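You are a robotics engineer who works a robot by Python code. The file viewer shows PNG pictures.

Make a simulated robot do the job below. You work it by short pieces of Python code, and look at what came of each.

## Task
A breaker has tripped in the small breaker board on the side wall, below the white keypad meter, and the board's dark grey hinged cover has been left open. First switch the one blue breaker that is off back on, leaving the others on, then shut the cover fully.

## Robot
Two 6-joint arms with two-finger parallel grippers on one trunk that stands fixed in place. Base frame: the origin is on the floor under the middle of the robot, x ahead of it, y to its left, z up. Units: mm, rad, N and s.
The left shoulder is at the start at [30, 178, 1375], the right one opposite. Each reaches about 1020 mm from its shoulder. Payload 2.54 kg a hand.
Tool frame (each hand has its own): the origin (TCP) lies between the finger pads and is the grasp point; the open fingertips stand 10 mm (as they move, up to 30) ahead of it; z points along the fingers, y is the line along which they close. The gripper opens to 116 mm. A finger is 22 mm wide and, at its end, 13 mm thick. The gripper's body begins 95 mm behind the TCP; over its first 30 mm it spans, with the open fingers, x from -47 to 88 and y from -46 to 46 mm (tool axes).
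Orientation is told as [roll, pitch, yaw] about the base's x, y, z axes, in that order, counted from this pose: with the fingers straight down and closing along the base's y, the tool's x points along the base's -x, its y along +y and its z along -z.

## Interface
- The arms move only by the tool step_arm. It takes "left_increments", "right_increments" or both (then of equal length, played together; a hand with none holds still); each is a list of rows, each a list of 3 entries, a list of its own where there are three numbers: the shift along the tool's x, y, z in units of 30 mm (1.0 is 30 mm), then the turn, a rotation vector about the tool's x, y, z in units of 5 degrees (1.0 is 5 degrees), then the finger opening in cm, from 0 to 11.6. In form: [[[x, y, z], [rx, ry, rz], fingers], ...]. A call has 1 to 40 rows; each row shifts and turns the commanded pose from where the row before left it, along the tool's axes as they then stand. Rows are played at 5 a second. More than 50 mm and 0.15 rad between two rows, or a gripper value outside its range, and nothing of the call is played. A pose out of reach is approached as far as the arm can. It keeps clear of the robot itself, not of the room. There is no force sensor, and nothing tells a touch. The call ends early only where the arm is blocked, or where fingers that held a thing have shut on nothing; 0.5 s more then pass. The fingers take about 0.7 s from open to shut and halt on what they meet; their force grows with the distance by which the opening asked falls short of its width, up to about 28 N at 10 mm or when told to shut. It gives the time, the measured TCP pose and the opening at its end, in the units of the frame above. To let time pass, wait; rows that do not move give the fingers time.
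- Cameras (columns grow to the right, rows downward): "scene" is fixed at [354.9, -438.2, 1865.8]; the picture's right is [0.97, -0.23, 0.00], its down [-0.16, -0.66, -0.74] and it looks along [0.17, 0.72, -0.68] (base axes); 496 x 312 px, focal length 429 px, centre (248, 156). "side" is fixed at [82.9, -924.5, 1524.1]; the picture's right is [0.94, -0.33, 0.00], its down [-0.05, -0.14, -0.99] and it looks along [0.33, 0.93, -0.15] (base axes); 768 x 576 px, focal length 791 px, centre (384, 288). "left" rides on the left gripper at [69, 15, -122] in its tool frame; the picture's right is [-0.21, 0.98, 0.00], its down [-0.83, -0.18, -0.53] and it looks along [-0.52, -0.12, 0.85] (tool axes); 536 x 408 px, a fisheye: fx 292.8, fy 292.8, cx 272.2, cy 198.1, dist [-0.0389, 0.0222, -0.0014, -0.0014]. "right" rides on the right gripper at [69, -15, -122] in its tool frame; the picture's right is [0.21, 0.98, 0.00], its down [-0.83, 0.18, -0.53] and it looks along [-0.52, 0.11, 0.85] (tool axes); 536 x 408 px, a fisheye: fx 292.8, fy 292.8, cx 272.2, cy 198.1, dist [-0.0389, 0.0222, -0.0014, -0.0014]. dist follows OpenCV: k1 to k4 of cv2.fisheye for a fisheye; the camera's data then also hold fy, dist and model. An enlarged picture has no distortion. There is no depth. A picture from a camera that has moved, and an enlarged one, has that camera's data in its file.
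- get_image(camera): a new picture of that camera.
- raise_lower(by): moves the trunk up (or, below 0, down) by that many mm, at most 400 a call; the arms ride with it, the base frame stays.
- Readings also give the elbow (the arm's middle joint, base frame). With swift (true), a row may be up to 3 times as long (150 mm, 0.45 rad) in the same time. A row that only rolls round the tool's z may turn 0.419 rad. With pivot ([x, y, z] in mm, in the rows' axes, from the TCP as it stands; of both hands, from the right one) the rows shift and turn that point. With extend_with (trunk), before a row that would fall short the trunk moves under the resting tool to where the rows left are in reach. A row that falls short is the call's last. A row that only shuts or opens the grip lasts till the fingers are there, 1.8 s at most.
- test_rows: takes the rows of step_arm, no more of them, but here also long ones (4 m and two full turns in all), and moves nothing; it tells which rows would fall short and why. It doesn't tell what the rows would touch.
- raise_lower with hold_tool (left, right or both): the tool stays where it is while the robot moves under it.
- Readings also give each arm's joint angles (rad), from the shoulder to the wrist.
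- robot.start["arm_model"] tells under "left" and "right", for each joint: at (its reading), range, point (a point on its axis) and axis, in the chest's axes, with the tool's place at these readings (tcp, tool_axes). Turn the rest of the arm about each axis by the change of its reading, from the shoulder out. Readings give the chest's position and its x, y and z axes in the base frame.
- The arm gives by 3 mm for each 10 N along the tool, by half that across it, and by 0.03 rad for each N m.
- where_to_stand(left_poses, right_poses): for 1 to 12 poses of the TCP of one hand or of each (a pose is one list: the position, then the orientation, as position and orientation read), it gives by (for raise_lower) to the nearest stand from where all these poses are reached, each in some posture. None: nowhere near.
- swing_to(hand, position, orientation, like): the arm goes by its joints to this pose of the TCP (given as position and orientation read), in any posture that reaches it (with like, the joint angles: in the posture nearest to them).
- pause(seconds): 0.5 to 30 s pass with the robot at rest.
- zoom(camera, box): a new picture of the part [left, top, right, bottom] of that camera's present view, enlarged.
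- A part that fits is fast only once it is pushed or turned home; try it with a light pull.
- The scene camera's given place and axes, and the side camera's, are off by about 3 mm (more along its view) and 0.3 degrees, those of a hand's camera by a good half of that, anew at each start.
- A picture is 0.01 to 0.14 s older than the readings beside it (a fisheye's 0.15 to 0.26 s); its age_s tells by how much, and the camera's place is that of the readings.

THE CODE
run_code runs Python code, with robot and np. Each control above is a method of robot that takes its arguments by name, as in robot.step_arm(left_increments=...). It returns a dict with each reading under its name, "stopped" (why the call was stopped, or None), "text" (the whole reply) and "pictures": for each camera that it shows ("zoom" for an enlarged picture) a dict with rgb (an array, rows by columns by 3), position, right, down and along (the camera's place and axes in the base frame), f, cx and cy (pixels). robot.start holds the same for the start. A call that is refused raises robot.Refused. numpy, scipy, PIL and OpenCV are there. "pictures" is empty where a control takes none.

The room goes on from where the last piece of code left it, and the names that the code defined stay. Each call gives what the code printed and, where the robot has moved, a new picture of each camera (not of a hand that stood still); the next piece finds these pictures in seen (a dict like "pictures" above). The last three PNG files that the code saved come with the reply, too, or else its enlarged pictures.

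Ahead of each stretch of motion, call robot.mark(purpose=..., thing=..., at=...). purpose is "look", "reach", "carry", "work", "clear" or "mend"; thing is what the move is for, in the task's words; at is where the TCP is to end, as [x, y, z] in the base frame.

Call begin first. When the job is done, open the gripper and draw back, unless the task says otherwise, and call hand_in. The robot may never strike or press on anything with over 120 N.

Request:
begin()

```text
The code runs in /workdir/runs/start0.
clock: 0.0
left_position: [382.5, 360.5, 1362.0]
left_orientation: [0.0, 0.002, 0.001]
left_finger_gap: 116.1
left_joint angles: [0.482, -0.033, 0.0, 1.943, 0.0, 1.569, -0.482]
left_elbow: [19.9, 172.2, 1729.5]
right_position: [595.3, -65.4, 1454.3]
right_orientation: [-0.002, 0.003, 0.0]
right_finger_gap: 116.0
right_joint angles: [-0.197, 0.422, 0.0, 1.555, -0.002, 1.569, 0.197]
right_elbow: [169.8, -150.1, 1697.2]
trunk travel left (down, up): [-423.0, 117.0]
chest position: [2.6, 0.2, 1373.9]
chest axes: [[1.0, 0.0, -0.0025], [0.0, 1.0, -0.0007], [0.0025, 0.0007, 1.0]]
at 0 s; pictures: scene, right, left, side
```

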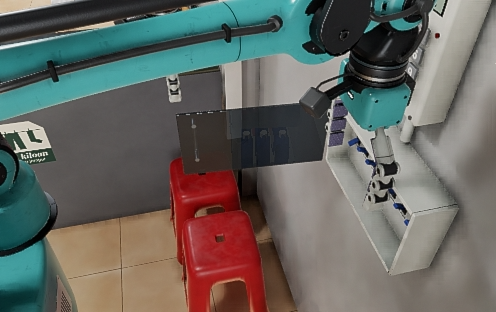

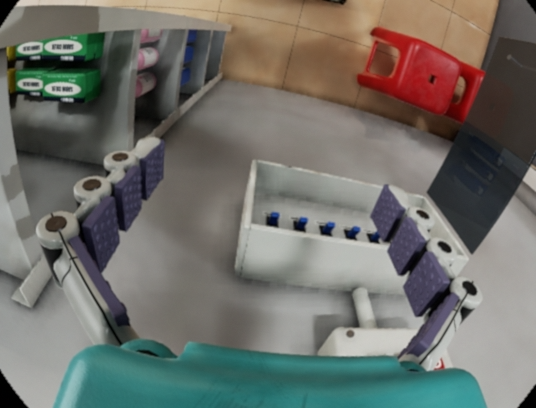

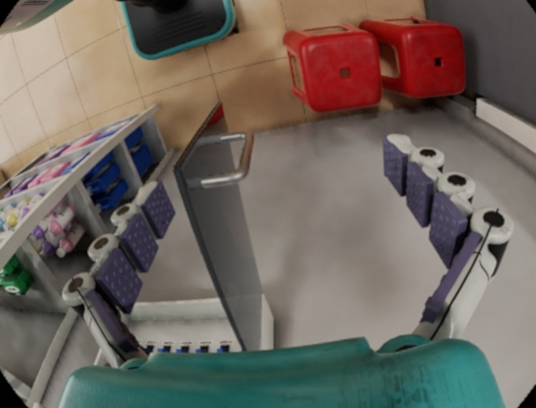

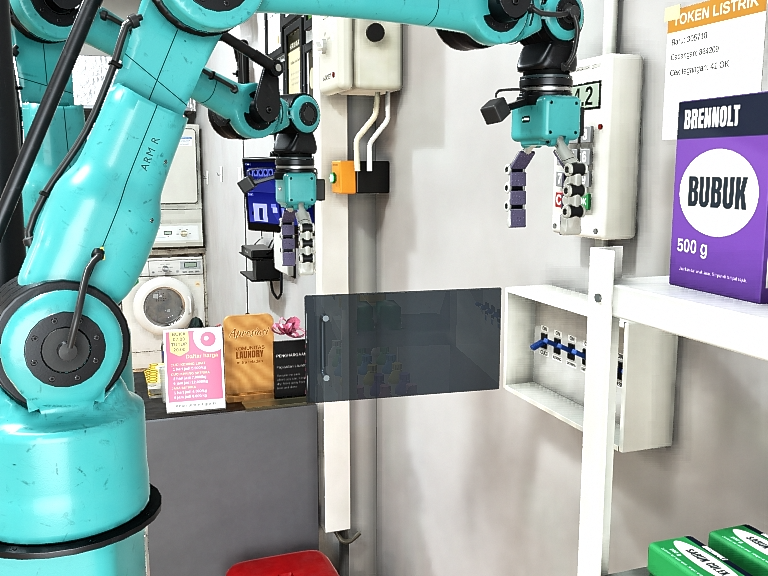

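```python
import pprint
pprint.pprint(robot.start['arm_model'])
from PIL import Image
S0=robot.start['pictures']
for k,v in S0.items():
    print(k,{a:b for a,b in v.items() if a!='rgb'})
z1=robot.zoom(camera='side',box=[490,270,690,470])['pictures']['zoom']
z2=robot.zoom(camera='scene',box=[310,90,470,290])['pictures']['zoom']
z3=robot.zoom(camera='right',box=[230,140,490,310])['pictures']['zoom']
for z in (z1,z2,z3): print({a:b for a,b in z.items() if a!='rgb'}, z['rgb'].shape)
```

```text
{'left': {'at': [0.48101, -0.03264, 0.0, 1.94273, 0.00052, 1.5694, -0.48101],
          'axis': [[-0.0025, -0.0007, 1.0],
                   [0.0, 0.0, 0.0],
                   [0.0, 0.0, 0.0],
                   [0.0, 0.0, 0.0],
                   [-0.8865, -0.4628, -0.0025],
                   [-0.4627, 0.8865, -0.0011],
                   [-0.004, -0.0008, 1.0]],
          'point': [[27.0, 177.3, -162.2],
                    [26.6, 177.1, 1.5],
                    [23.3, 175.5, 107.5],
                    [15.5, 171.5, 354.9],
                    [285.3, 312.3, 237.1],
                    [374.0, 358.6, 237.3],
                    [374.3, 358.7, 172.3]],
          'range': [[-2.25147, 2.25147],
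                    [-0.90757, 1.46608],
                    [0.0, 0.0],
                    [0.48869, 2.9147],
                    [-2.86234, 2.86234],
                    [-2.00713, 2.00713],
                    [-3.00197, 3.00197]],
          'slides': [False, False, False, False, False, False, False],
          'tcp': [375.0, 358.8, -7.7],
          'tool_axes': [[-1.0, 0.0, -0.004],
                        [0.0, 1.0, 0.0008],
                        [0.004, 0.0008, -1.0]]},
 'right': {'at': [-0.19792, 0.42289, 0.0, 1.55596, -0.00122, 1.56975, 0.19775],
           'axis': [[0.0025, 0.0007, -1.0],
                    [0.0, 0.0, 0.0],
                    [0.0, 0.0, 0.0],
                    [0.0, 0.0, 0.0],
                    [0.9805, 0.1966, 0.0026],
                    [-0.1966, 0.9805, -0.0009],
                    [0.0037, -0.0002, -1.0]],
           'point': [[27.0, -179.0, -162.5],
                     [26.6, -179.1, 1.3],
                     [69.0, -170.6, 98.1],
                     [168.1, -150.8, 324.1],
                     [488.1, -86.6, 329.8],
                     [586.1, -67.0, 330.0],
                     [586.3, -67.0, 265.0]],
           'range': [[-2.25147, 2.25147],
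                     [-0.90757, 1.46608],
                     [0.0, 0.0],
                     [0.48869, 2.9147],
                     [-2.86234, 2.86234],
                     [-2.00713, 2.00713],
                     [-3.00197, 3.00197]],
           'slides': [False, False, False, False, False, False, False],
           'tcp': [587.0, -67.0, 85.0],
           'tool_axes': [[-1.0, -0.0002, -0.0037],
                         [-0.0002, 1.0, -0.0002],
                         [0.0037, -0.0002, -1.0]]}}
scene {'position': array([ 354.9, -438.2, 1865.8]), 'right': array([ 0.9727, -0.2319,  0.    ]), 'down': array([-0.1568, -0.658 , -0.7365]), 'along': array([ 0.1708,  0.7165, -0.6764]), 'f': 428.6, 'cx': 248.0, 'cy': 156.0, 'age_s': 0.113}
right {'position': array([ 525.2,  -80.1, 1577.9]), 'right': array([-2.142e-01,  9.768e-01, -3.000e-04]), 'down': array([0.827 , 0.1815, 0.5322]), 'along': array([ 0.5199,  0.1137, -0.8467]), 'f': 292.8, 'cx': 272.2, 'cy': 198.1, 'fy': 292.8, 'dist': array([-0.0389,  0.0222, -0.0014, -0.0014]), 'model': 'fisheye', 'age_s': 0.213}
left {'position': array([ 312.8,  374.8, 1487.3]), 'right': array([2.148e-01, 9.767e-01, 1.000e-04]), 'down': array([ 0.8274, -0.1819,  0.5314]), 'along': array([ 0.519 , -0.1141, -0.8471]), 'f': 292.8, 'cx': 272.2, 'cy': 198.1, 'fy': 292.8, 'dist': array([-0.0389,  0.0222, -0.0014, -0.0014]), 'model': 'fisheye', 'age_s': 0.222}
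side {'position': array([  82.9, -924.5, 1524.1]), 'right': array([ 0.9433, -0.3319,  0.    ]), 'down': array([-0.0498, -0.1414, -0.9887]), 'along': array([ 0.3282,  0.9326, -0.1499]), 'f': 791.3, 'cx': 384.0, 'cy': 288.0, 'age_s': 0.117}
{'position': array([  82.9, -924.5, 1524.1]), 'right': array([ 0.9433, -0.3319,  0.    ]), 'down': array([-0.0498, -0.1414, -0.9887]), 'along': array([ 0.3282,  0.9326, -0.1499]), 'f': 2278.9, 'cx': -209.3, 'cy': 51.8, 'age_s': 0.117} (576, 768, 3)
{'position': array([ 354.9, -438.2, 1865.8]), 'right': array([ 0.9727, -0.2319,  0.    ]), 'down': array([-0.1568, -0.658 , -0.7365]), 'along': array([ 0.1708,  0.7165, -0.6764]), 'f': 668.6, 'cx': 109.1, 'cy': 103.0, 'age_s': 0.113} (312, 496, 3)
{'position': array([ 525.2,  -80.1, 1577.9]), 'right': array([-2.142e-01,  9.768e-01, -3.000e-04]), 'down': array([0.827 , 0.1815, 0.5322]), 'along': array([ 0.5199,  0.1137, -0.8467]), 'f': 458.6, 'cx': 70.2, 'cy': 206.9, 'age_s': 0.213} (536, 536, 3)
at 0 s; pictures: 002_zoom.png, 003_zoom.png, 004_zoom.png
```

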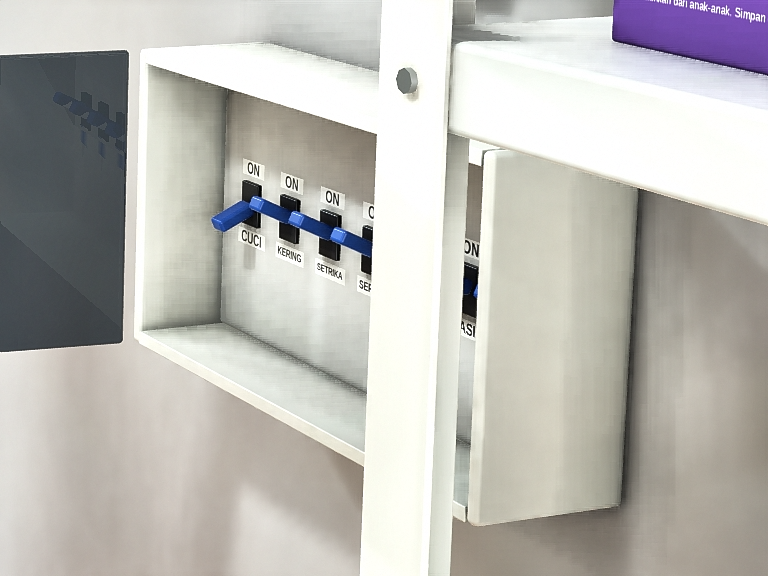

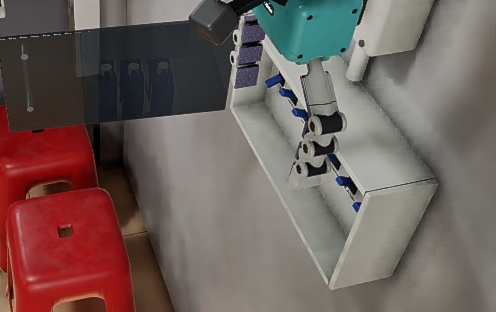

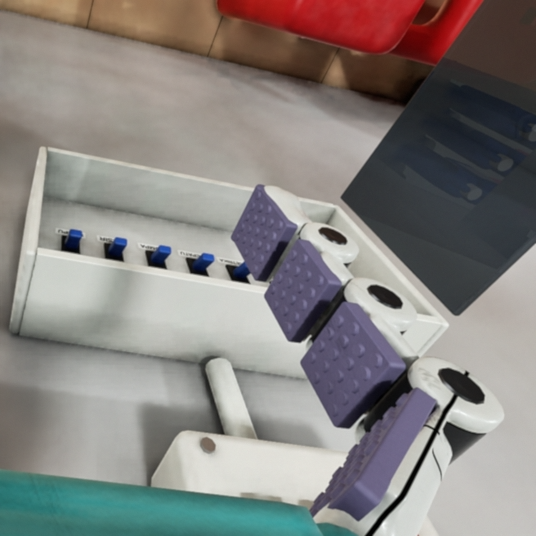

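```python
import cv2
def ray(p,u,v):
    if p.get('model')=='fisheye':
        K=np.array([[p['f'],0,p['cx']],[0,p['fy'],p['cy']],[0,0,1.]])
        x,y=cv2.fisheye.undistortPoints(np.array([[[u,v]]],float),K,np.array(p['dist'],float))[0,0]
    else:
        x=(u-p['cx'])/p['f'];y=(v-p['cy'])/p['f']
    d=x*np.array(p['right'])+y*np.array(p['down'])+np.array(p['along'])
    return np.array(p['position'],float),d/np.linalg.norm(d)
def tri(*obs):
    A=np.zeros((3,3));b=np.zeros(3);R=[ray(*o) for o in obs]
    for o,d in R:
        M=np.eye(3)-np.outer(d,d);A+=M;b+=M@o
    X=np.linalg.solve(A,b)
    return X.round(1),[round(float(np.linalg.norm(np.cross(X-o,d))),1) for o,d in R]
def proj(p,X):
    d=np.array(X,float)-p['position'];c=np.array([d@p['right'],d@p['down'],d@p['along']])
    if p.get('model')=='fisheye':
        r=np.hypot(c[0],c[1]);th=np.arctan2(r,c[2]);k=p['dist']
        td=th*(1+k[0]*th**2+k[1]*th**4+k[2]*th**6+k[3]*th**8)
        return np.array([p['cx']+p['f']*td*c[0]/r,p['cy']+p['fy']*td*c[1]/r])
    return np.array([p['cx']+p['f']*c[0]/c[2],p['cy']+p['f']*c[1]/c[2]])
def onplane(p,u,v,ax,val):
    o,d=ray(p,u,v);return (o+d*(val-o[ax])/d[ax]).round(1)
def zm(c,box): return robot.zoom(camera=c,box=box)['pictures']['zoom']
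def save(p,name,s=1):
    im=Image.fromarray(p['rgb']); im=im.resize((int(im.width*s),int(im.height*s)),Image.BICUBIC); im.save(name)
a1=zm('side',[495,295,623,391])
a2=zm('scene',[316,115,399,167]); 
a3=zm('left',[120,270,290,380])
save(a1,'a1.png');save(a2,'a2.png',2);save(a3,'a3.png',2)
```

```text
at 0 s; pictures: a1.png, a2.png, a3.png
```

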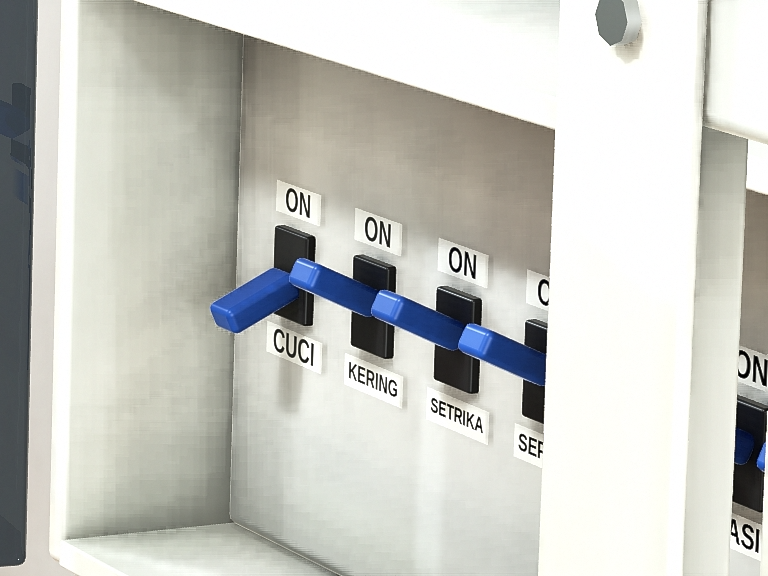

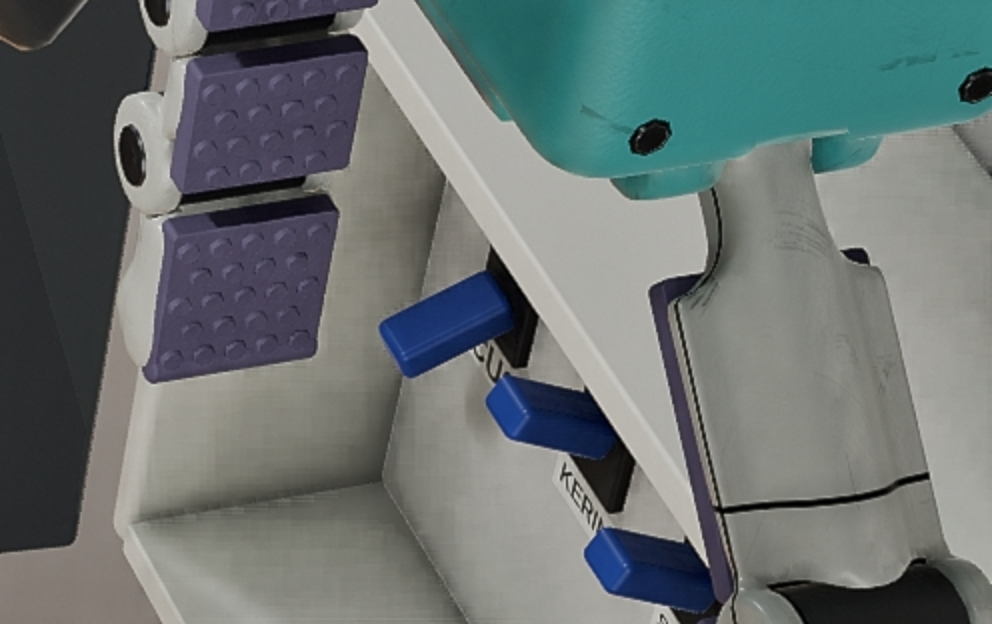

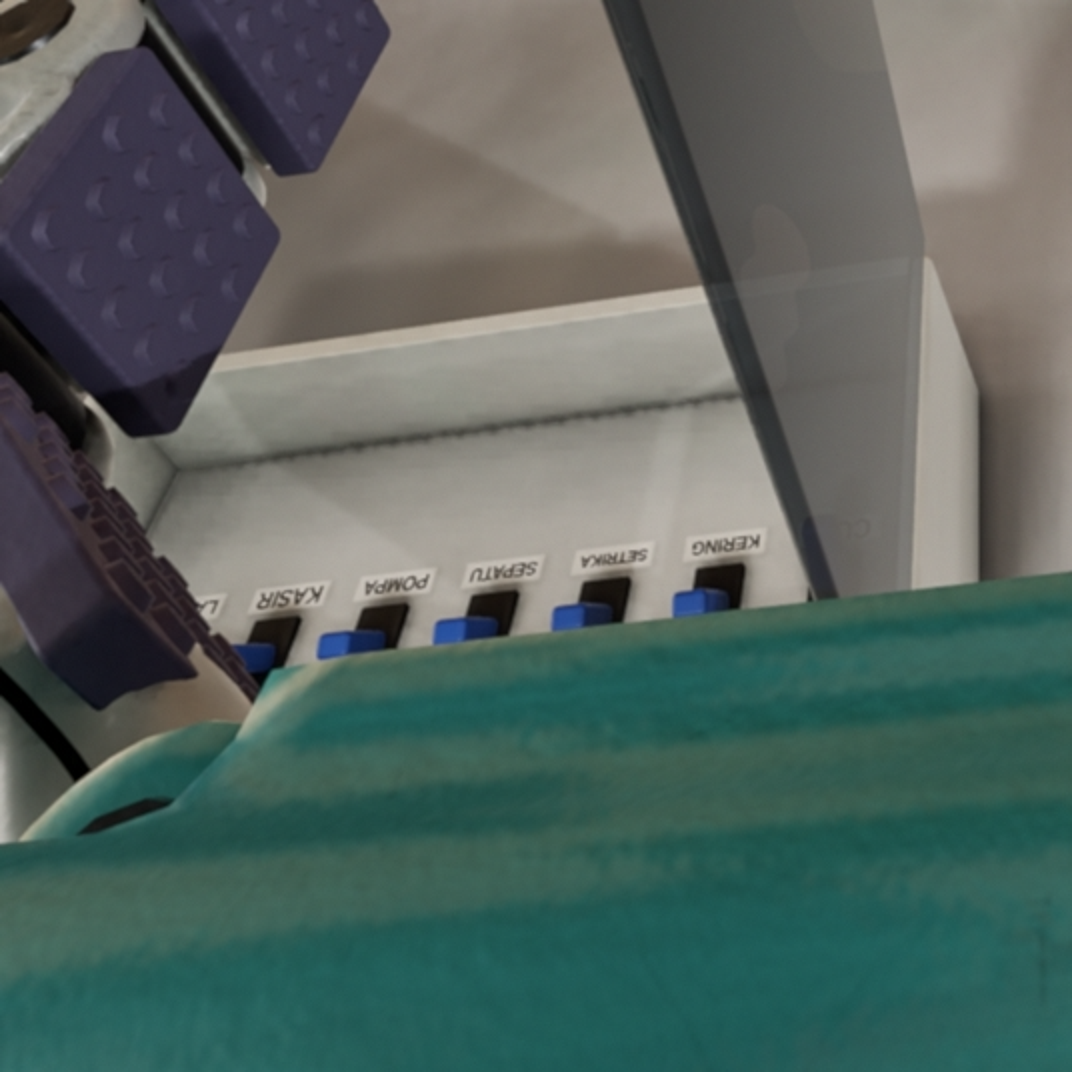

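```python
b1=zm('side',[290,260,520,432])
b2=zm('scene',[165,85,345,198]); 
b3=zm('left',[150,80,300,230])
save(b1,'b1.png');save(b2,'b2.png',2);save(b3,'b3.png',2)
```

```text
at 0 s; pictures: b1.png, b2.png, b3.png
```

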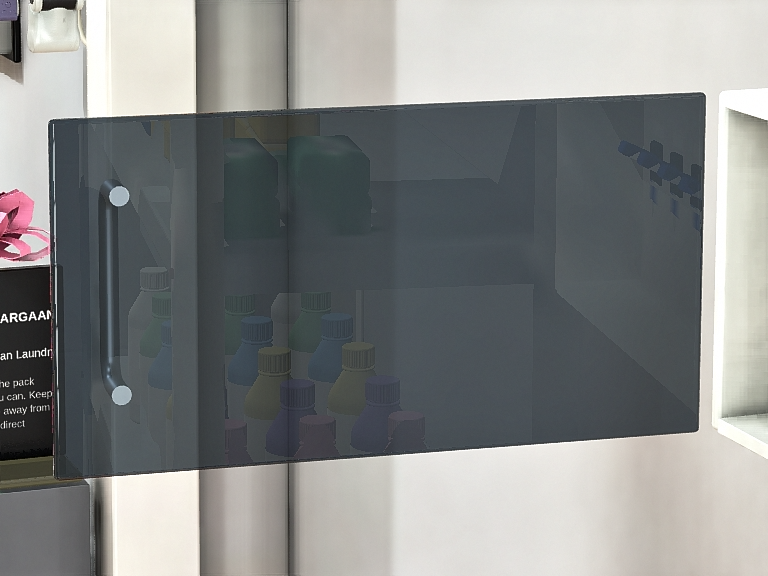

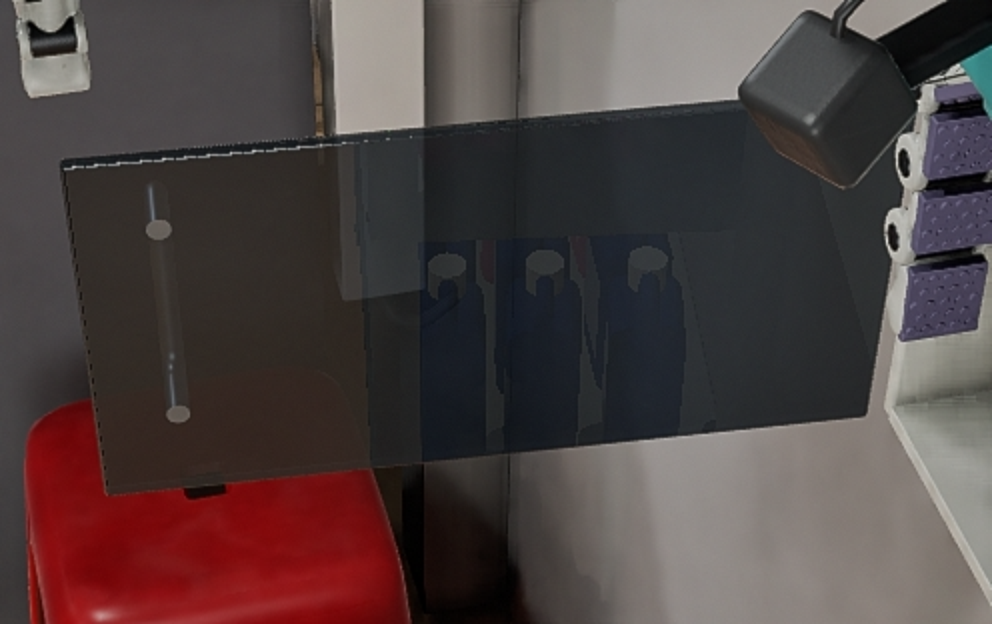

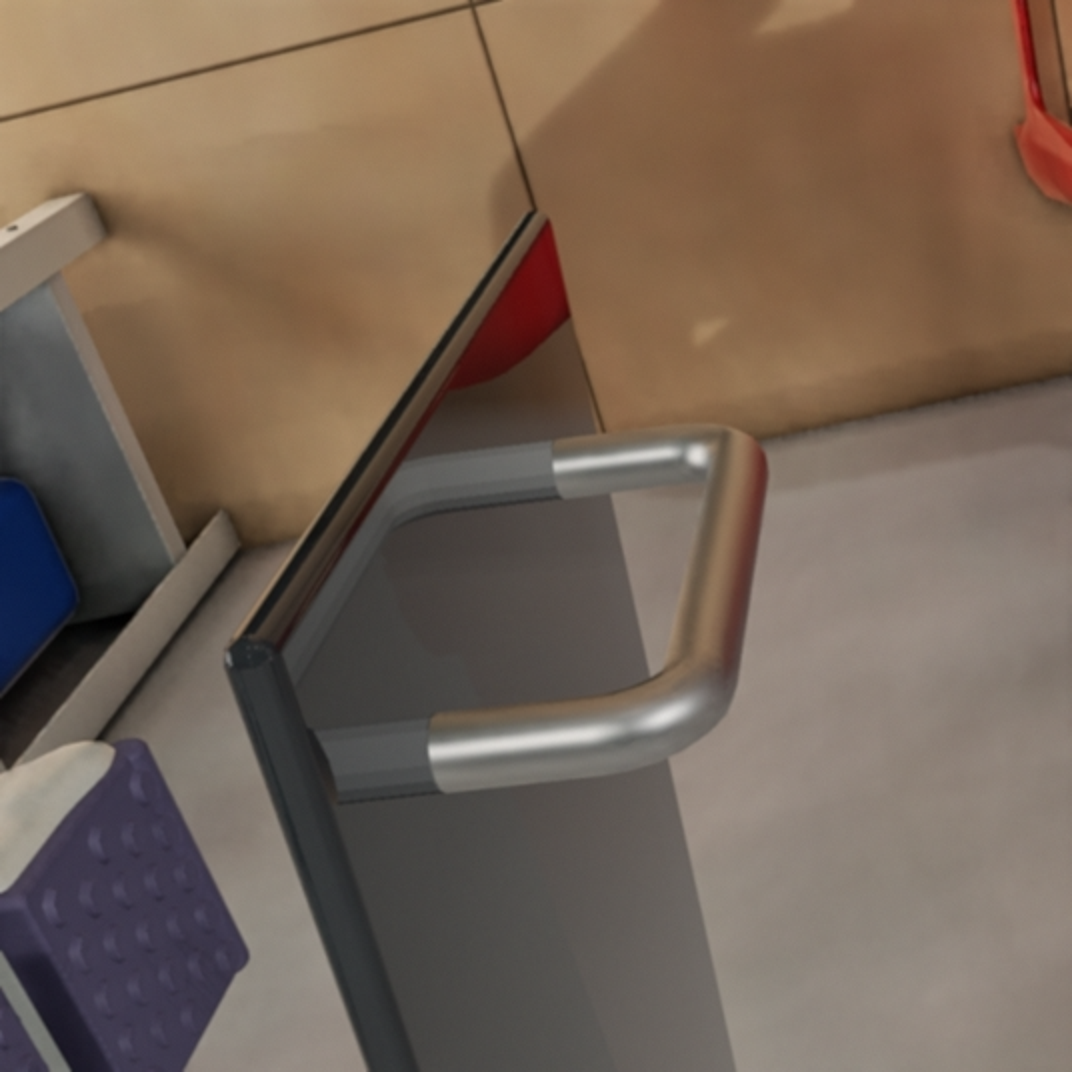

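```python
print('CUCI tip',tri((a1,225,317),(a2,396/2,350/2)))
print('KERING tip',tri((a1,303,273),(a2,506/2,407/2)))
print('SETRIKA tip',tri((a1,385,305),(a2,605/2,561/2)))
print('inner back bottom left',tri((a1,231,522),(a2,384/2,481/2)))
print('inner front bottom left',tri((a1,64,540),(a2,133/2,524/2)))
print('CUCI plate bottom right',tri((a1,308,326),(a2,521/2,368/2)))
print('KERING plate bottom right',tri((a1,388,359),(a2,614/2,512/2),(a3,697/2,568/2)))
print('box front bottom right',tri((z1,470,524),(z2,331,289),(z3,42,148)))
print('box front top right',tri((z1,485,151),(z2,366,193),(z3,23,248)))
print('box back bottom right',tri((z1,621,505),(z2,392,275)))
print('box back top right',tri((z2,438,182),(z3,10,332)))
print('box front top left',tri((z1,141,49),(z3,449,324)))
print('box front bottom left',tri((z1,136,340),(z2,230,108),(a3,930/2,258/2)))
print('cover free top',tri((b1,50,120),(b2,62/2,162/2),(b3,245/2,655/2)))
print('cover free bottom',tri((b1,56,479),(b2,106/2,495/2),(b3,537/2,212/2)))
print('cover hinge bottom',tri((b1,699,431),(b2,867/2,415/2),(z3,340,198)))
print('cover hinge top',tri((b1,706,93),(z3,457,316)))
print('handle top foot',tri((b1,119,196),(b2,158/2,230/2),(b3,432/2,752/2)))
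print('handle bottom foot',tri((b1,121,395),(b2,178/2,414/2),(b3,556/2,470/2)))
print('handle top corner',tri((b1,107,187),(b2,152/2,185/2),(b3,700/2,700/2)))
print('handle bot corner',tri((b1,110,380),(b3,735/2,455/2)))
```

```text
CUCI tip (array([ 752.5,  226.7, 1223.4]), [1.7, 1.7])
KERING tip (array([ 752.5,  185.3, 1244.7]), [1.5, 1.5])
SETRIKA tip (array([ 752.3,  143.2, 1244.7]), [1.4, 1.4])
inner back bottom left (array([ 777.4,  262.5, 1152.3]), [1.6, 1.6])
inner front bottom left (array([ 722.5,  262.5, 1152.1]), [1.7, 1.7])
CUCI plate bottom right (array([ 775.2,  219.2, 1220.7]), [1.4, 1.4])
KERING plate bottom right (array([ 773.9,  176.1, 1220.8]), [1.8, 1.7, 1.4])
box front bottom right (array([ 724.3,  -65. , 1145.3]), [1.2, 1.4, 2.5])
box front top right (array([ 718.6,  -68.1, 1326.2]), [2.3, 4.0, 2.8])
box back bottom right (array([ 808. ,  -64.3, 1143.8]), [1.2, 1.2])
box back top right (array([ 800.4,  -67.8, 1327.6]), [0.6, 0.6])
box front top left (array([ 723. ,  266.4, 1323.3]), [0.7, 0.7])
box front bottom left (array([ 722.2,  269. , 1144.8]), [2.2, 2.2, 0.1])
cover free top (array([ 377.2,  296.4, 1322.9]), [1.4, 1.6, 0.2])
cover free bottom (array([ 376.5,  296.7, 1144.4]), [2.3, 2.1, 0.3])
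cover hinge bottom (array([ 713.9,  266.8, 1144.9]), [0.7, 3.0, 2.3])
cover hinge top (array([ 715.1,  267.8, 1322.4]), [0.2, 0.2])
handle top foot (array([ 410.4,  295.5, 1284. ]), [1.7, 1.7, 0.2])
handle bottom foot (array([ 410.4,  296.1, 1184.5]), [1.7, 1.8, 0.1])
handle top corner (array([ 412.6,  329.2, 1281.4]), [2.3, 1.6, 0.8])
handle bot corner (array([ 414.7,  326.4, 1183.5]), [0.1, 0.1])
at 0 s; pictures: none, as the robot has not moved
```

```python
from scipy.spatial.transform import Rotation as Rot, Slerp
R0=np.diag([-1.,1,-1])
def RM(rpy): return Rot.from_euler('xyz',rpy).as_matrix()@R0
def RPY(R): return Rot.from_matrix(R@R0.T).as_euler('xyz')
def aim(yaw,down): return RM([0,np.radians(down-90),np.radians(yaw)])
def pose(r,h): return np.array(r[h+'_position'],float),RM(r[h+'_orientation'])
def rows(p,R,path):
    out=[]
    for q,Q,g in path:
        d=R.T@(q-p); w=Rot.from_matrix(R.T@Q).as_rotvec()
        assert np.linalg.norm(d)<49 and np.linalg.norm(w)<0.148,(d,w)
        out.append([(d/30).tolist(),(np.degrees(w)/5).tolist(),float(g)]);p,R=q,Q
    return out
def bez(P,s):
    P=[np.array(x,float) for x in P]
    while len(P)>1: P=[a+(b-a)*s for a,b in zip(P[:-1],P[1:])]
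    return P[0]
def ease(n):
    t=np.arange(1,n+1)/n; return t*t*(3-2*t)
st=robot.start
print('meter', tri((S0['side'],607,238),(S0['scene'],413,126)), tri((S0['side'],635,238),(S0['scene'],443,121)))
p,R=pose(st,'right')
o0=np.array(st['right_orientation']);o1=np.array([0,np.radians(-72),np.radians(25)])
P=[p,(595,30,1340),(610,155,1220),(694,195,1210)]
path=[(bez(P,s),RM(o0+(o1-o0)*s),max(0,11.6*(1-s*1.6))) for s in ease(18)]
rr=rows(p,R,path)
print(robot.test_rows(right_increments=rr)['text'])
for q,Q,g in path: print(q.round(),(q+30*Q[:,2]).round(),(q-245*Q[:,2]).round(),round(g,1))
```

```text
meter (array([ 752.1,   34.7, 1424.9]), [5.1, 5.1]) (array([ 806.6,   38.5, 1423.2]), [2.0, 2.0])
every row is in reach
[ 595.  -63. 1451.] [ 596.  -63. 1421.] [ 593.  -62. 1696.] 11.4
[ 595.  -55. 1443.] [ 597.  -56. 1413.] [ 585.  -55. 1687.] 11.0
[ 596.  -44. 1429.] [ 598.  -44. 1399.] [ 573.  -44. 1673.] 10.2
[ 596.  -28. 1411.] [ 601.  -28. 1381.] [ 558.  -30. 1653.] 9.3
[ 597.   -9. 1390.] [ 604.   -9. 1361.] [ 540.  -13. 1628.] 8.1
[ 599.   13. 1366.] [ 609.   14. 1338.] [ 522.    4. 1599.] 6.8
[ 602.   36. 1342.] [ 614.   38. 1314.] [ 503.   22. 1565.] 5.4
[ 607.   61. 1317.] [ 622.   64. 1291.] [ 487.   39. 1529.] 3.9
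[ 613.   86. 1293.] [ 630.   89. 1269.] [ 473.   55. 1491.] 2.3
[ 621.  109. 1272.] [ 640.  114. 1249.] [ 463.   68. 1454.] 0.8
[ 631.  130. 1253.] [ 652.  137. 1233.] [ 457.   79. 1418.] 0
[ 642.  149. 1238.] [ 664.  156. 1220.] [ 455.   86. 1384.] 0
[ 653.  164. 1227.] [ 677.  173. 1211.] [ 458.   92. 1355.] 0
[ 665.  176. 1219.] [ 690.  186. 1205.] [ 463.   95. 1330.] 0
[ 676.  185. 1214.] [ 702.  196. 1202.] [ 470.   96. 1311.] 0
[ 686.  191. 1211.] [ 711.  202. 1201.] [ 476.   97. 1297.] 0
[ 692.  194. 1210.] [ 718.  206. 1201.] [ 481.   97. 1289.] 0
[ 694.  195. 1210.] [ 720.  207. 1201.] [ 483.   97. 1286.] 0
at 0 s; pictures: scene, side
```

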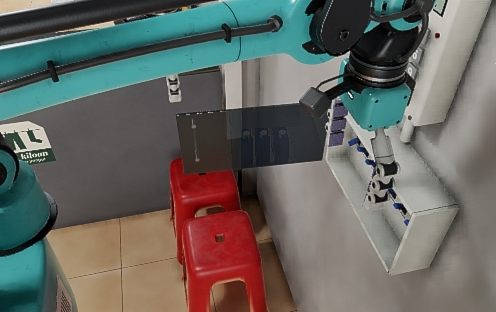

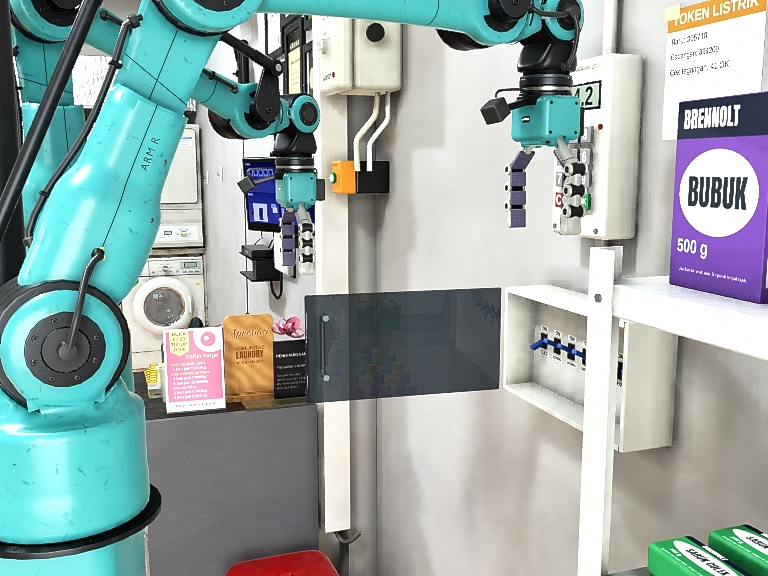

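```python
robot.mark(purpose='reach',thing='the blue breaker that is off',at=[694,195,1210])
r=robot.step_arm(right_increments=rr);print(r['text'])
cmdR=(path[-1][0],path[-1][1])
```

```text
clock: 4.9
left_position: [382.7, 361.9, 1363.2]
left_orientation: [-0.001, 0.002, 0.001]
left_finger_gap: 116.1
left_joint angles: [0.48, -0.033, 0.0, 1.941, 0.0, 1.571, -0.48]
left_elbow: [19.9, 172.2, 1729.5]
right_position: [692.6, 195.8, 1212.0]
right_orientation: [0.002, -1.258, 0.434]
right_finger_gap: 0.2
right_joint angles: [-0.546, 0.935, 0.0, 2.702, -0.328, 0.328, 0.346]
right_elbow: [270.0, -28.3, 1586.8]
right joints allow a turn about the tool's z of: [2.618, -3.316]
trunk travel left (down, up): [-423.0, 117.0]
chest position: [2.1, 2.3, 1373.8]
chest axes: [[1.0, 0.0, -0.0025], [0.0, 1.0, -0.0014], [0.0025, 0.0014, 1.0]]
at 5 s; pictures: scene, right, side
```

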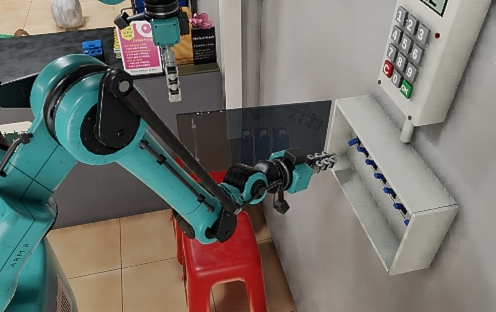

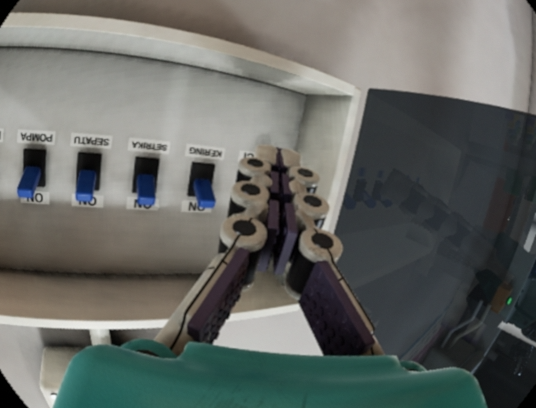

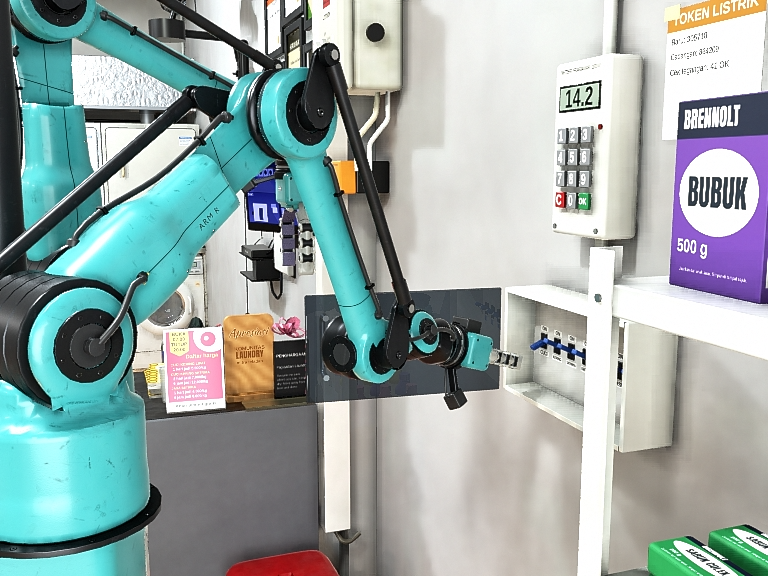

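```python
c1=zm('side',[470,305,598,401])
c2=zm('scene',[298,125,381,177])
c3=zm('right',[170,100,350,280])
p,R=pose(r,'right')
for c,s in ((c1,1),(c2,2),(c3,2)):
    print([ (proj(c,p+R@np.array(t))*s).round().tolist() for t in ([0,0,0],[-11,0,10],[-11,0,20],[11,0,10],[11,0,20])], proj(c,[752.5,185.3,1244.7])*s)
save(c1,'c1.png');save(c2,'c2.png',2);save(c3,'c3.png',2)
```

```text
[[231.0, 338.0], [260.0, 304.0], [281.0, 309.0], [244.0, 383.0], [264.0, 388.0]] [448.02743221 212.77856899]
[[377.0, 433.0], [430.0, 375.0], [463.0, 365.0], [390.0, 471.0], [423.0, 462.0]] [729.44419549 288.68553491]
[[626.0, 522.0], [600.0, 566.0], [601.0, 515.0], [652.0, 364.0], [649.0, 321.0]] [260.3298757  638.50397614]
at 5 s; pictures: c1.png, c2.png, c3.png
```

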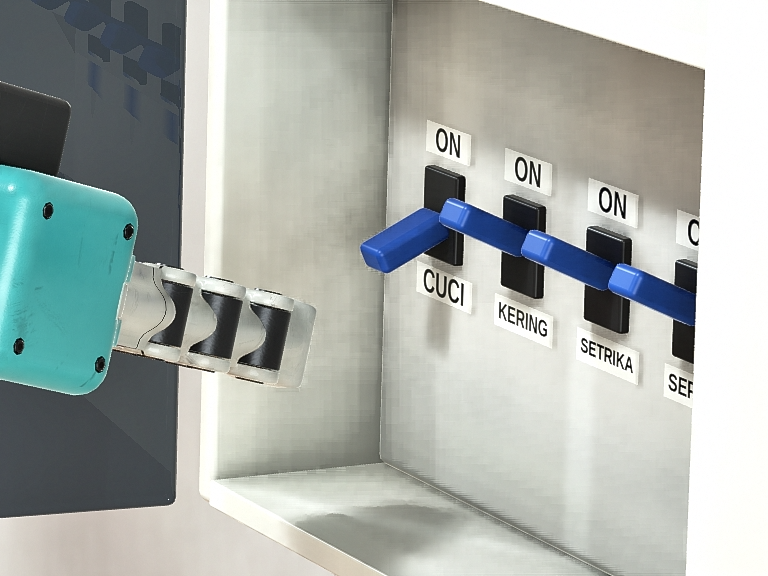

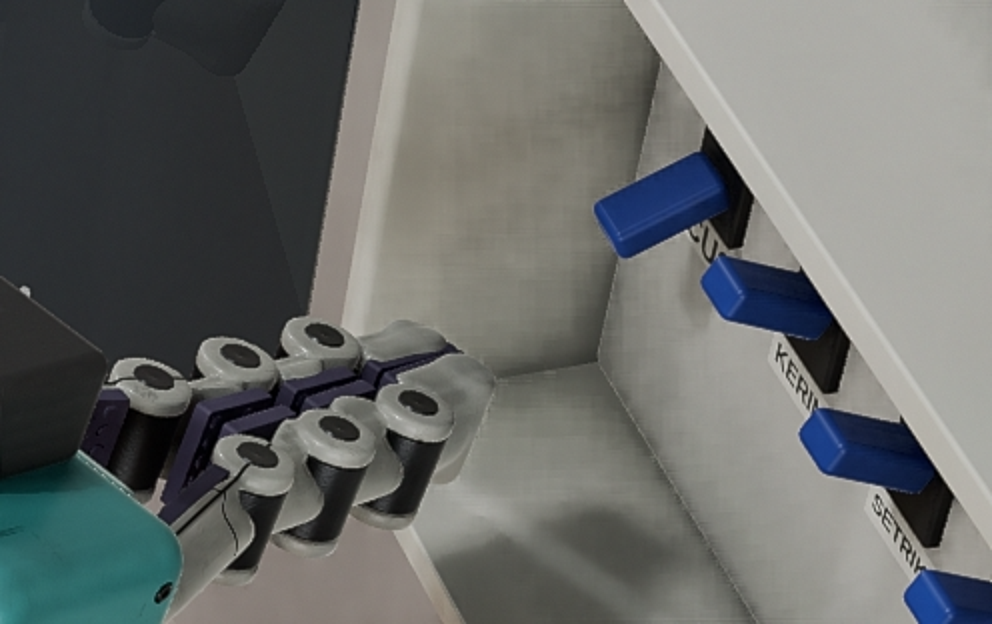

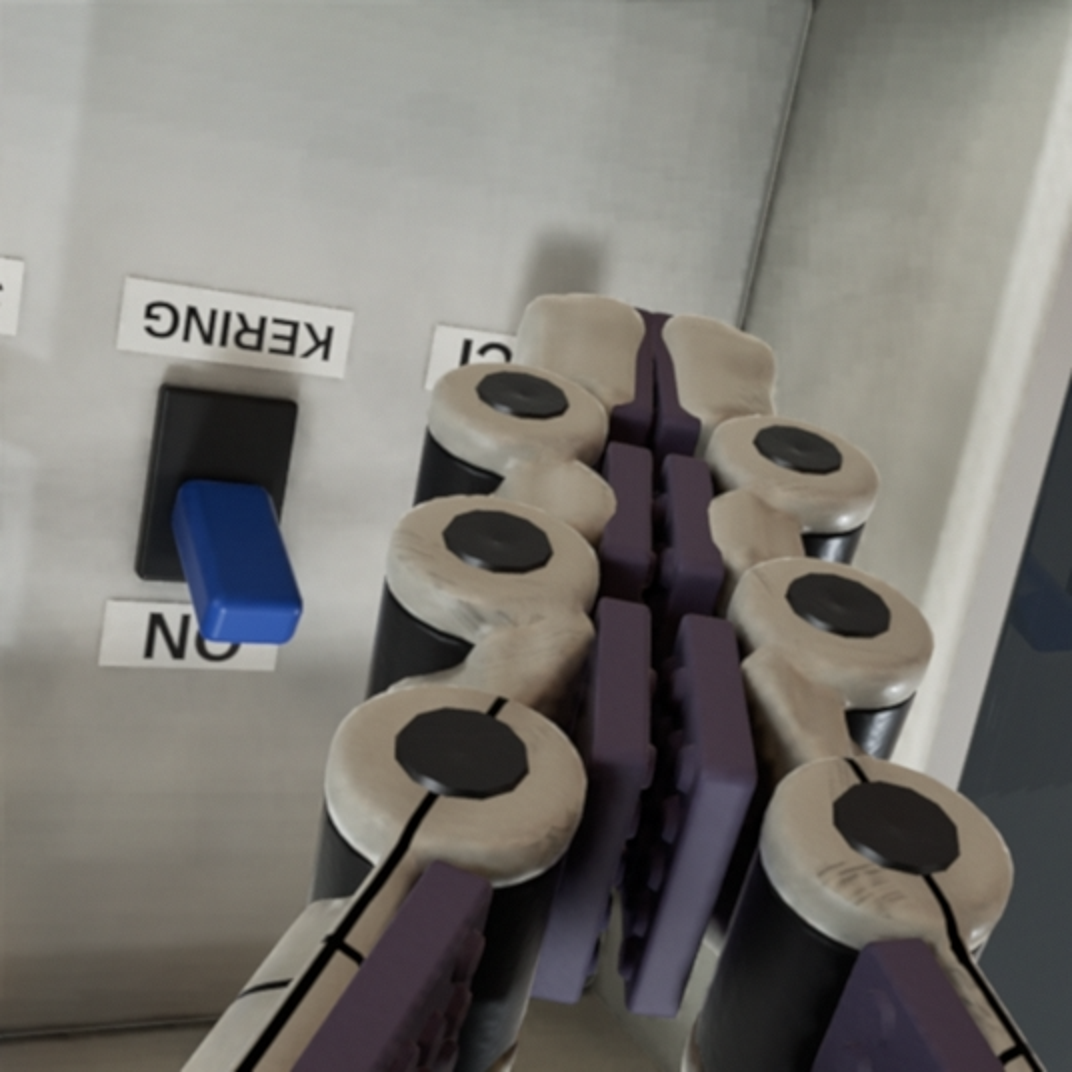

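```python
d1=zm('scene',[320,125,440,235]);save(d1,'d1.png',2.5)
```

```text
at 5 s; pictures: d1.png
```

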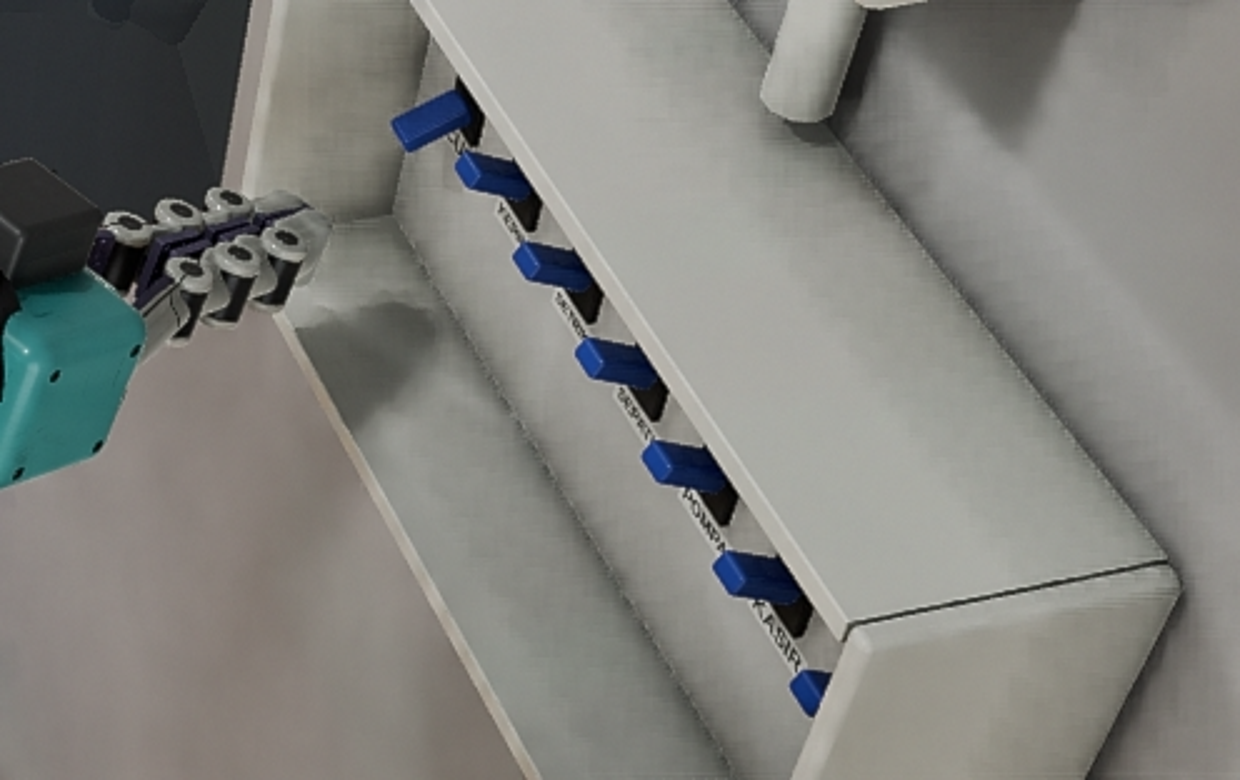

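```python
for c,s in ((c1,1),(c2,2),(c3,2)):
    print([ (proj(c,p+R@np.array(t))*s).round().tolist() for t in ([-11,-10,20],[11,-10,20],[-11,10,20],[11,10,20])])
for nm,o in (('pin1',((c1,270,291),(c2,418/2,403/2))),('pin2',((c1,223,279),(c2,339/2,428/2))),('pin3',((c1,175,267),(c2,258/2,455/2)))):
    X,e=tri(*o);print(nm,X,e,(R.T@(X-p)).round(1))
for uv in ((522,394),(798,449),(498,541),(838,604),(461,752),(895,828)):
    o,d=ray(c3,uv[0]/2,uv[1]/2);o=R.T@(o-p);d=R.T@d;print((o+d*(12.5-o[0])/d[0]).round(1))
print('KERING tip',tri((a1,303,273),(a2,506/2,407/2),(c3,253/2,622/2)), tri((a2,506/2,407/2),(c3,253/2,622/2)))
print('KERING plate br',tri((a1,388,359),(a2,614/2,512/2),(a3,697/2,568/2),(c3,162/2,386/2)), tri((a2,614/2,512/2),(c3,162/2,386/2)))
print('corner',tri((a1,231,522),(a2,384/2,481/2),(c3,812/2,2/2)))
print([onplane(c3,u/2,v/2,0,774) for u,v in ((162,386),(297,402),(137,577))])
```

```text
[[311.0, 315.0], [294.0, 394.0], [251.0, 303.0], [235.0, 381.0]]
[[502.0, 394.0], [462.0, 490.0], [424.0, 337.0], [384.0, 433.0]]
[[506.0, 497.0], [547.0, 300.0], [695.0, 533.0], [750.0, 342.0]]
pin1 [ 696.7  186.  1227.2] [1.8, 1.8] [-14.3 -10.6  -5.1]
pin2 [ 676.7  176.1 1234.3] [2.0, 2.0] [-14.2 -11.1 -28.5]
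pin3 [ 656.8  165.8 1241.4] [2.2, 2.2] [-14.1 -12.1 -52. ]
[ 12.5 -11.5  -4.5]
[12.5 11.9 -4.5]
[ 12.5 -12.1 -28.3]
[ 12.5  12.5 -28.2]
[ 12.5 -12.8 -52. ]
[ 12.5  13.  -52.1]
KERING tip (array([ 753. ,  185.3, 1243.9]), [1.2, 2.0, 1.4]) (array([ 752.1,  185.3, 1243.5]), [1.5, 1.5])
KERING plate br (array([ 774.3,  175.9, 1220.3]), [1.6, 2.3, 1.2, 1.3]) (array([ 774. ,  176.5, 1220.1]), [1.7, 1.7])
corner (array([ 777.1,  261.3, 1152.7]), [1.3, 2.0, 0.7])
[array([ 774. ,  175. , 1219.1]), array([ 774. ,  192.7, 1219.1]), array([ 774. ,  175.3, 1244.3])]
at 5 s; pictures: none, as the robot has not moved
```

```python
Et=np.array([-11,0,20.])
p,R=pose(r,'right')
q=np.array([762,229,1210.])-R@Et
robot.mark(purpose='reach',thing='the blue breaker that is off',at=q.round().tolist())
r=robot.step_arm(right_increments=rows(p,R,[(p+(q-p)*s,R,0) for s in ease(6)]));print(r['text'])
p,R=pose(r,'right');print(q,p+R@Et)
c1=zm('side',[490,305,618,401]);c2=zm('scene',[315,120,398,172])
save(c1,'c1.png');save(c2,'c2.png',2)
```

```text
clock: 6.6
left_position: [382.7, 361.9, 1363.2]
left_orientation: [-0.001, 0.002, 0.001]
left_finger_gap: 116.1
left_joint angles: [0.48, -0.033, 0.0, 1.941, 0.0, 1.571, -0.48]
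left_elbow: [17.5, 173.1, 1727.0]
right_position: [742.0, 218.6, 1207.8]
right_orientation: [0.003, -1.258, 0.432]
right_finger_gap: 0.2
right_joint angles: [-0.538, 1.025, 0.0, 2.569, -0.305, 0.325, 0.323]
right_elbow: [289.3, -19.9, 1558.9]
right joints allow a turn about the tool's z of: [2.618, -3.316]
trunk travel left (down, up): [-423.0, 117.0]
chest position: [2.3, 2.4, 1373.8]
chest axes: [[1.0, 0.0, -0.0027], [0.0, 1.0, -0.0014], [0.0027, 0.0014, 1.0]]
[ 741.68041565  219.53836897 1205.68815237] [ 762.33005003  228.03911559 1212.11186302]
at 7 s; pictures: scene, right, side, c1.png, c2.png
```

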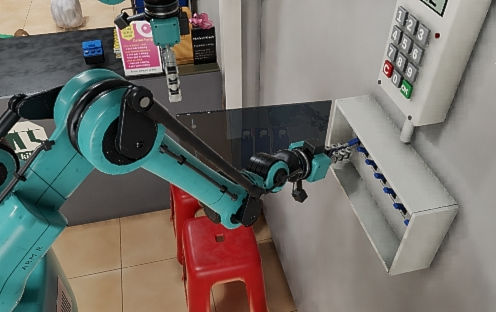

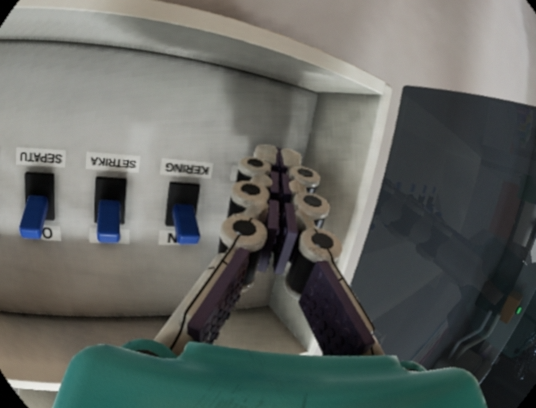

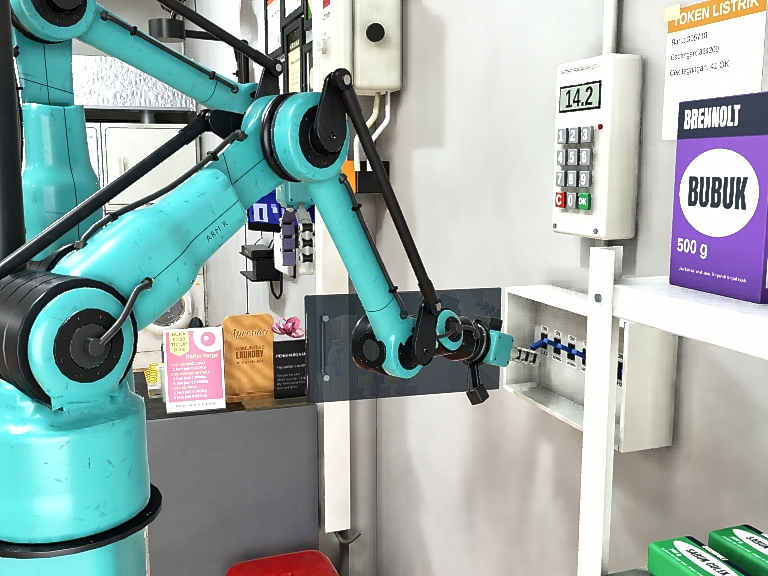

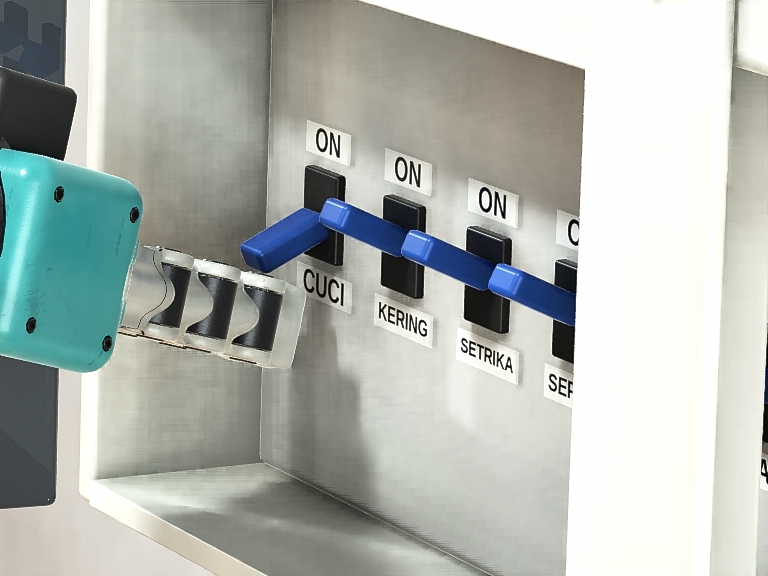

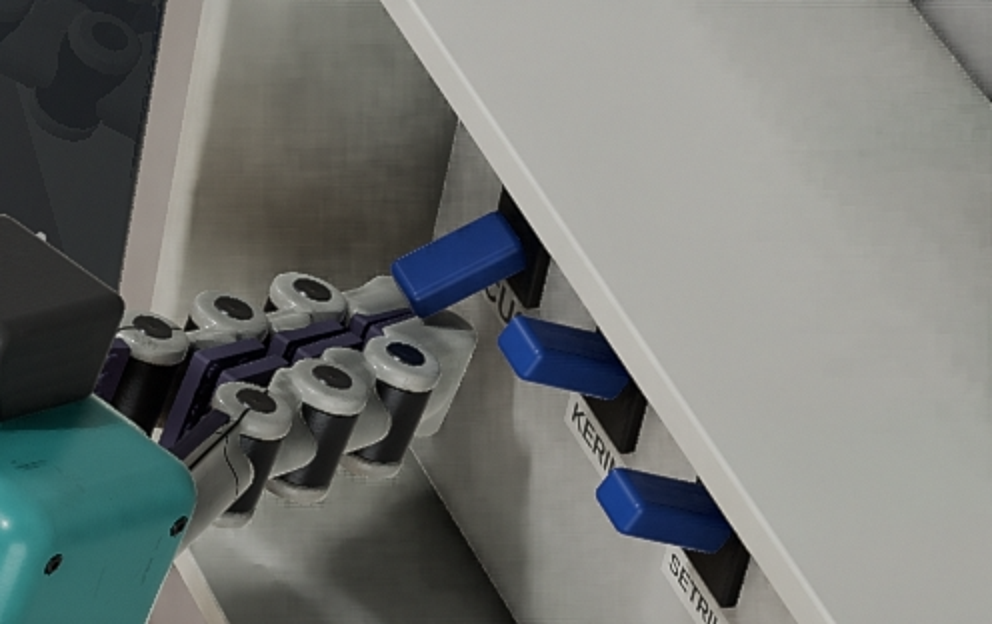

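```python
p,R=pose(r,'right')
D=[(0,0,2),(-0.5,0,5),(-1.7,0,9),(-2.6,0,13),(-3,0,17),(-3,0,20),(-3,0,21)]
robot.mark(purpose='work',thing='the blue breaker that is off',at=(p+D[-1]).round().tolist())
r=robot.step_arm(right_increments=rows(p,R,[(p+np.array(d),R,0) for d in D]));print(r['text'])
p,R=pose(r,'right');print(p+R@Et)
c1=zm('side',[490,305,618,401]);c2=zm('scene',[315,120,398,172])
save(c1,'c1.png');save(c2,'c2.png',2)
```

```text
clock: 8.2
left_position: [382.8, 362.0, 1363.2]
left_orientation: [-0.001, 0.002, 0.001]
left_finger_gap: 116.1
left_joint angles: [0.48, -0.033, 0.0, 1.941, 0.0, 1.571, -0.48]
left_elbow: [18.1, 171.5, 1729.1]
right_position: [738.0, 217.2, 1227.9]
right_orientation: [0.002, -1.258, 0.434]
right_finger_gap: 0.2
right_joint angles: [-0.539, 0.97, 0.0, 2.545, -0.311, 0.326, 0.326]
right_elbow: [280.8, -29.9, 1573.4]
right joints allow a turn about the tool's z of: [2.618, -3.316]
trunk travel left (down, up): [-423.0, 117.0]
chest position: [2.3, 2.4, 1373.8]
chest axes: [[1.0, 0.0, -0.0027], [0.0, 1.0, -0.0015], [0.0027, 0.0015, 1.0]]
[ 758.31958435  226.66163103 1232.21184763]
at 8 s; pictures: scene, right, side, c1.png, c2.png
```

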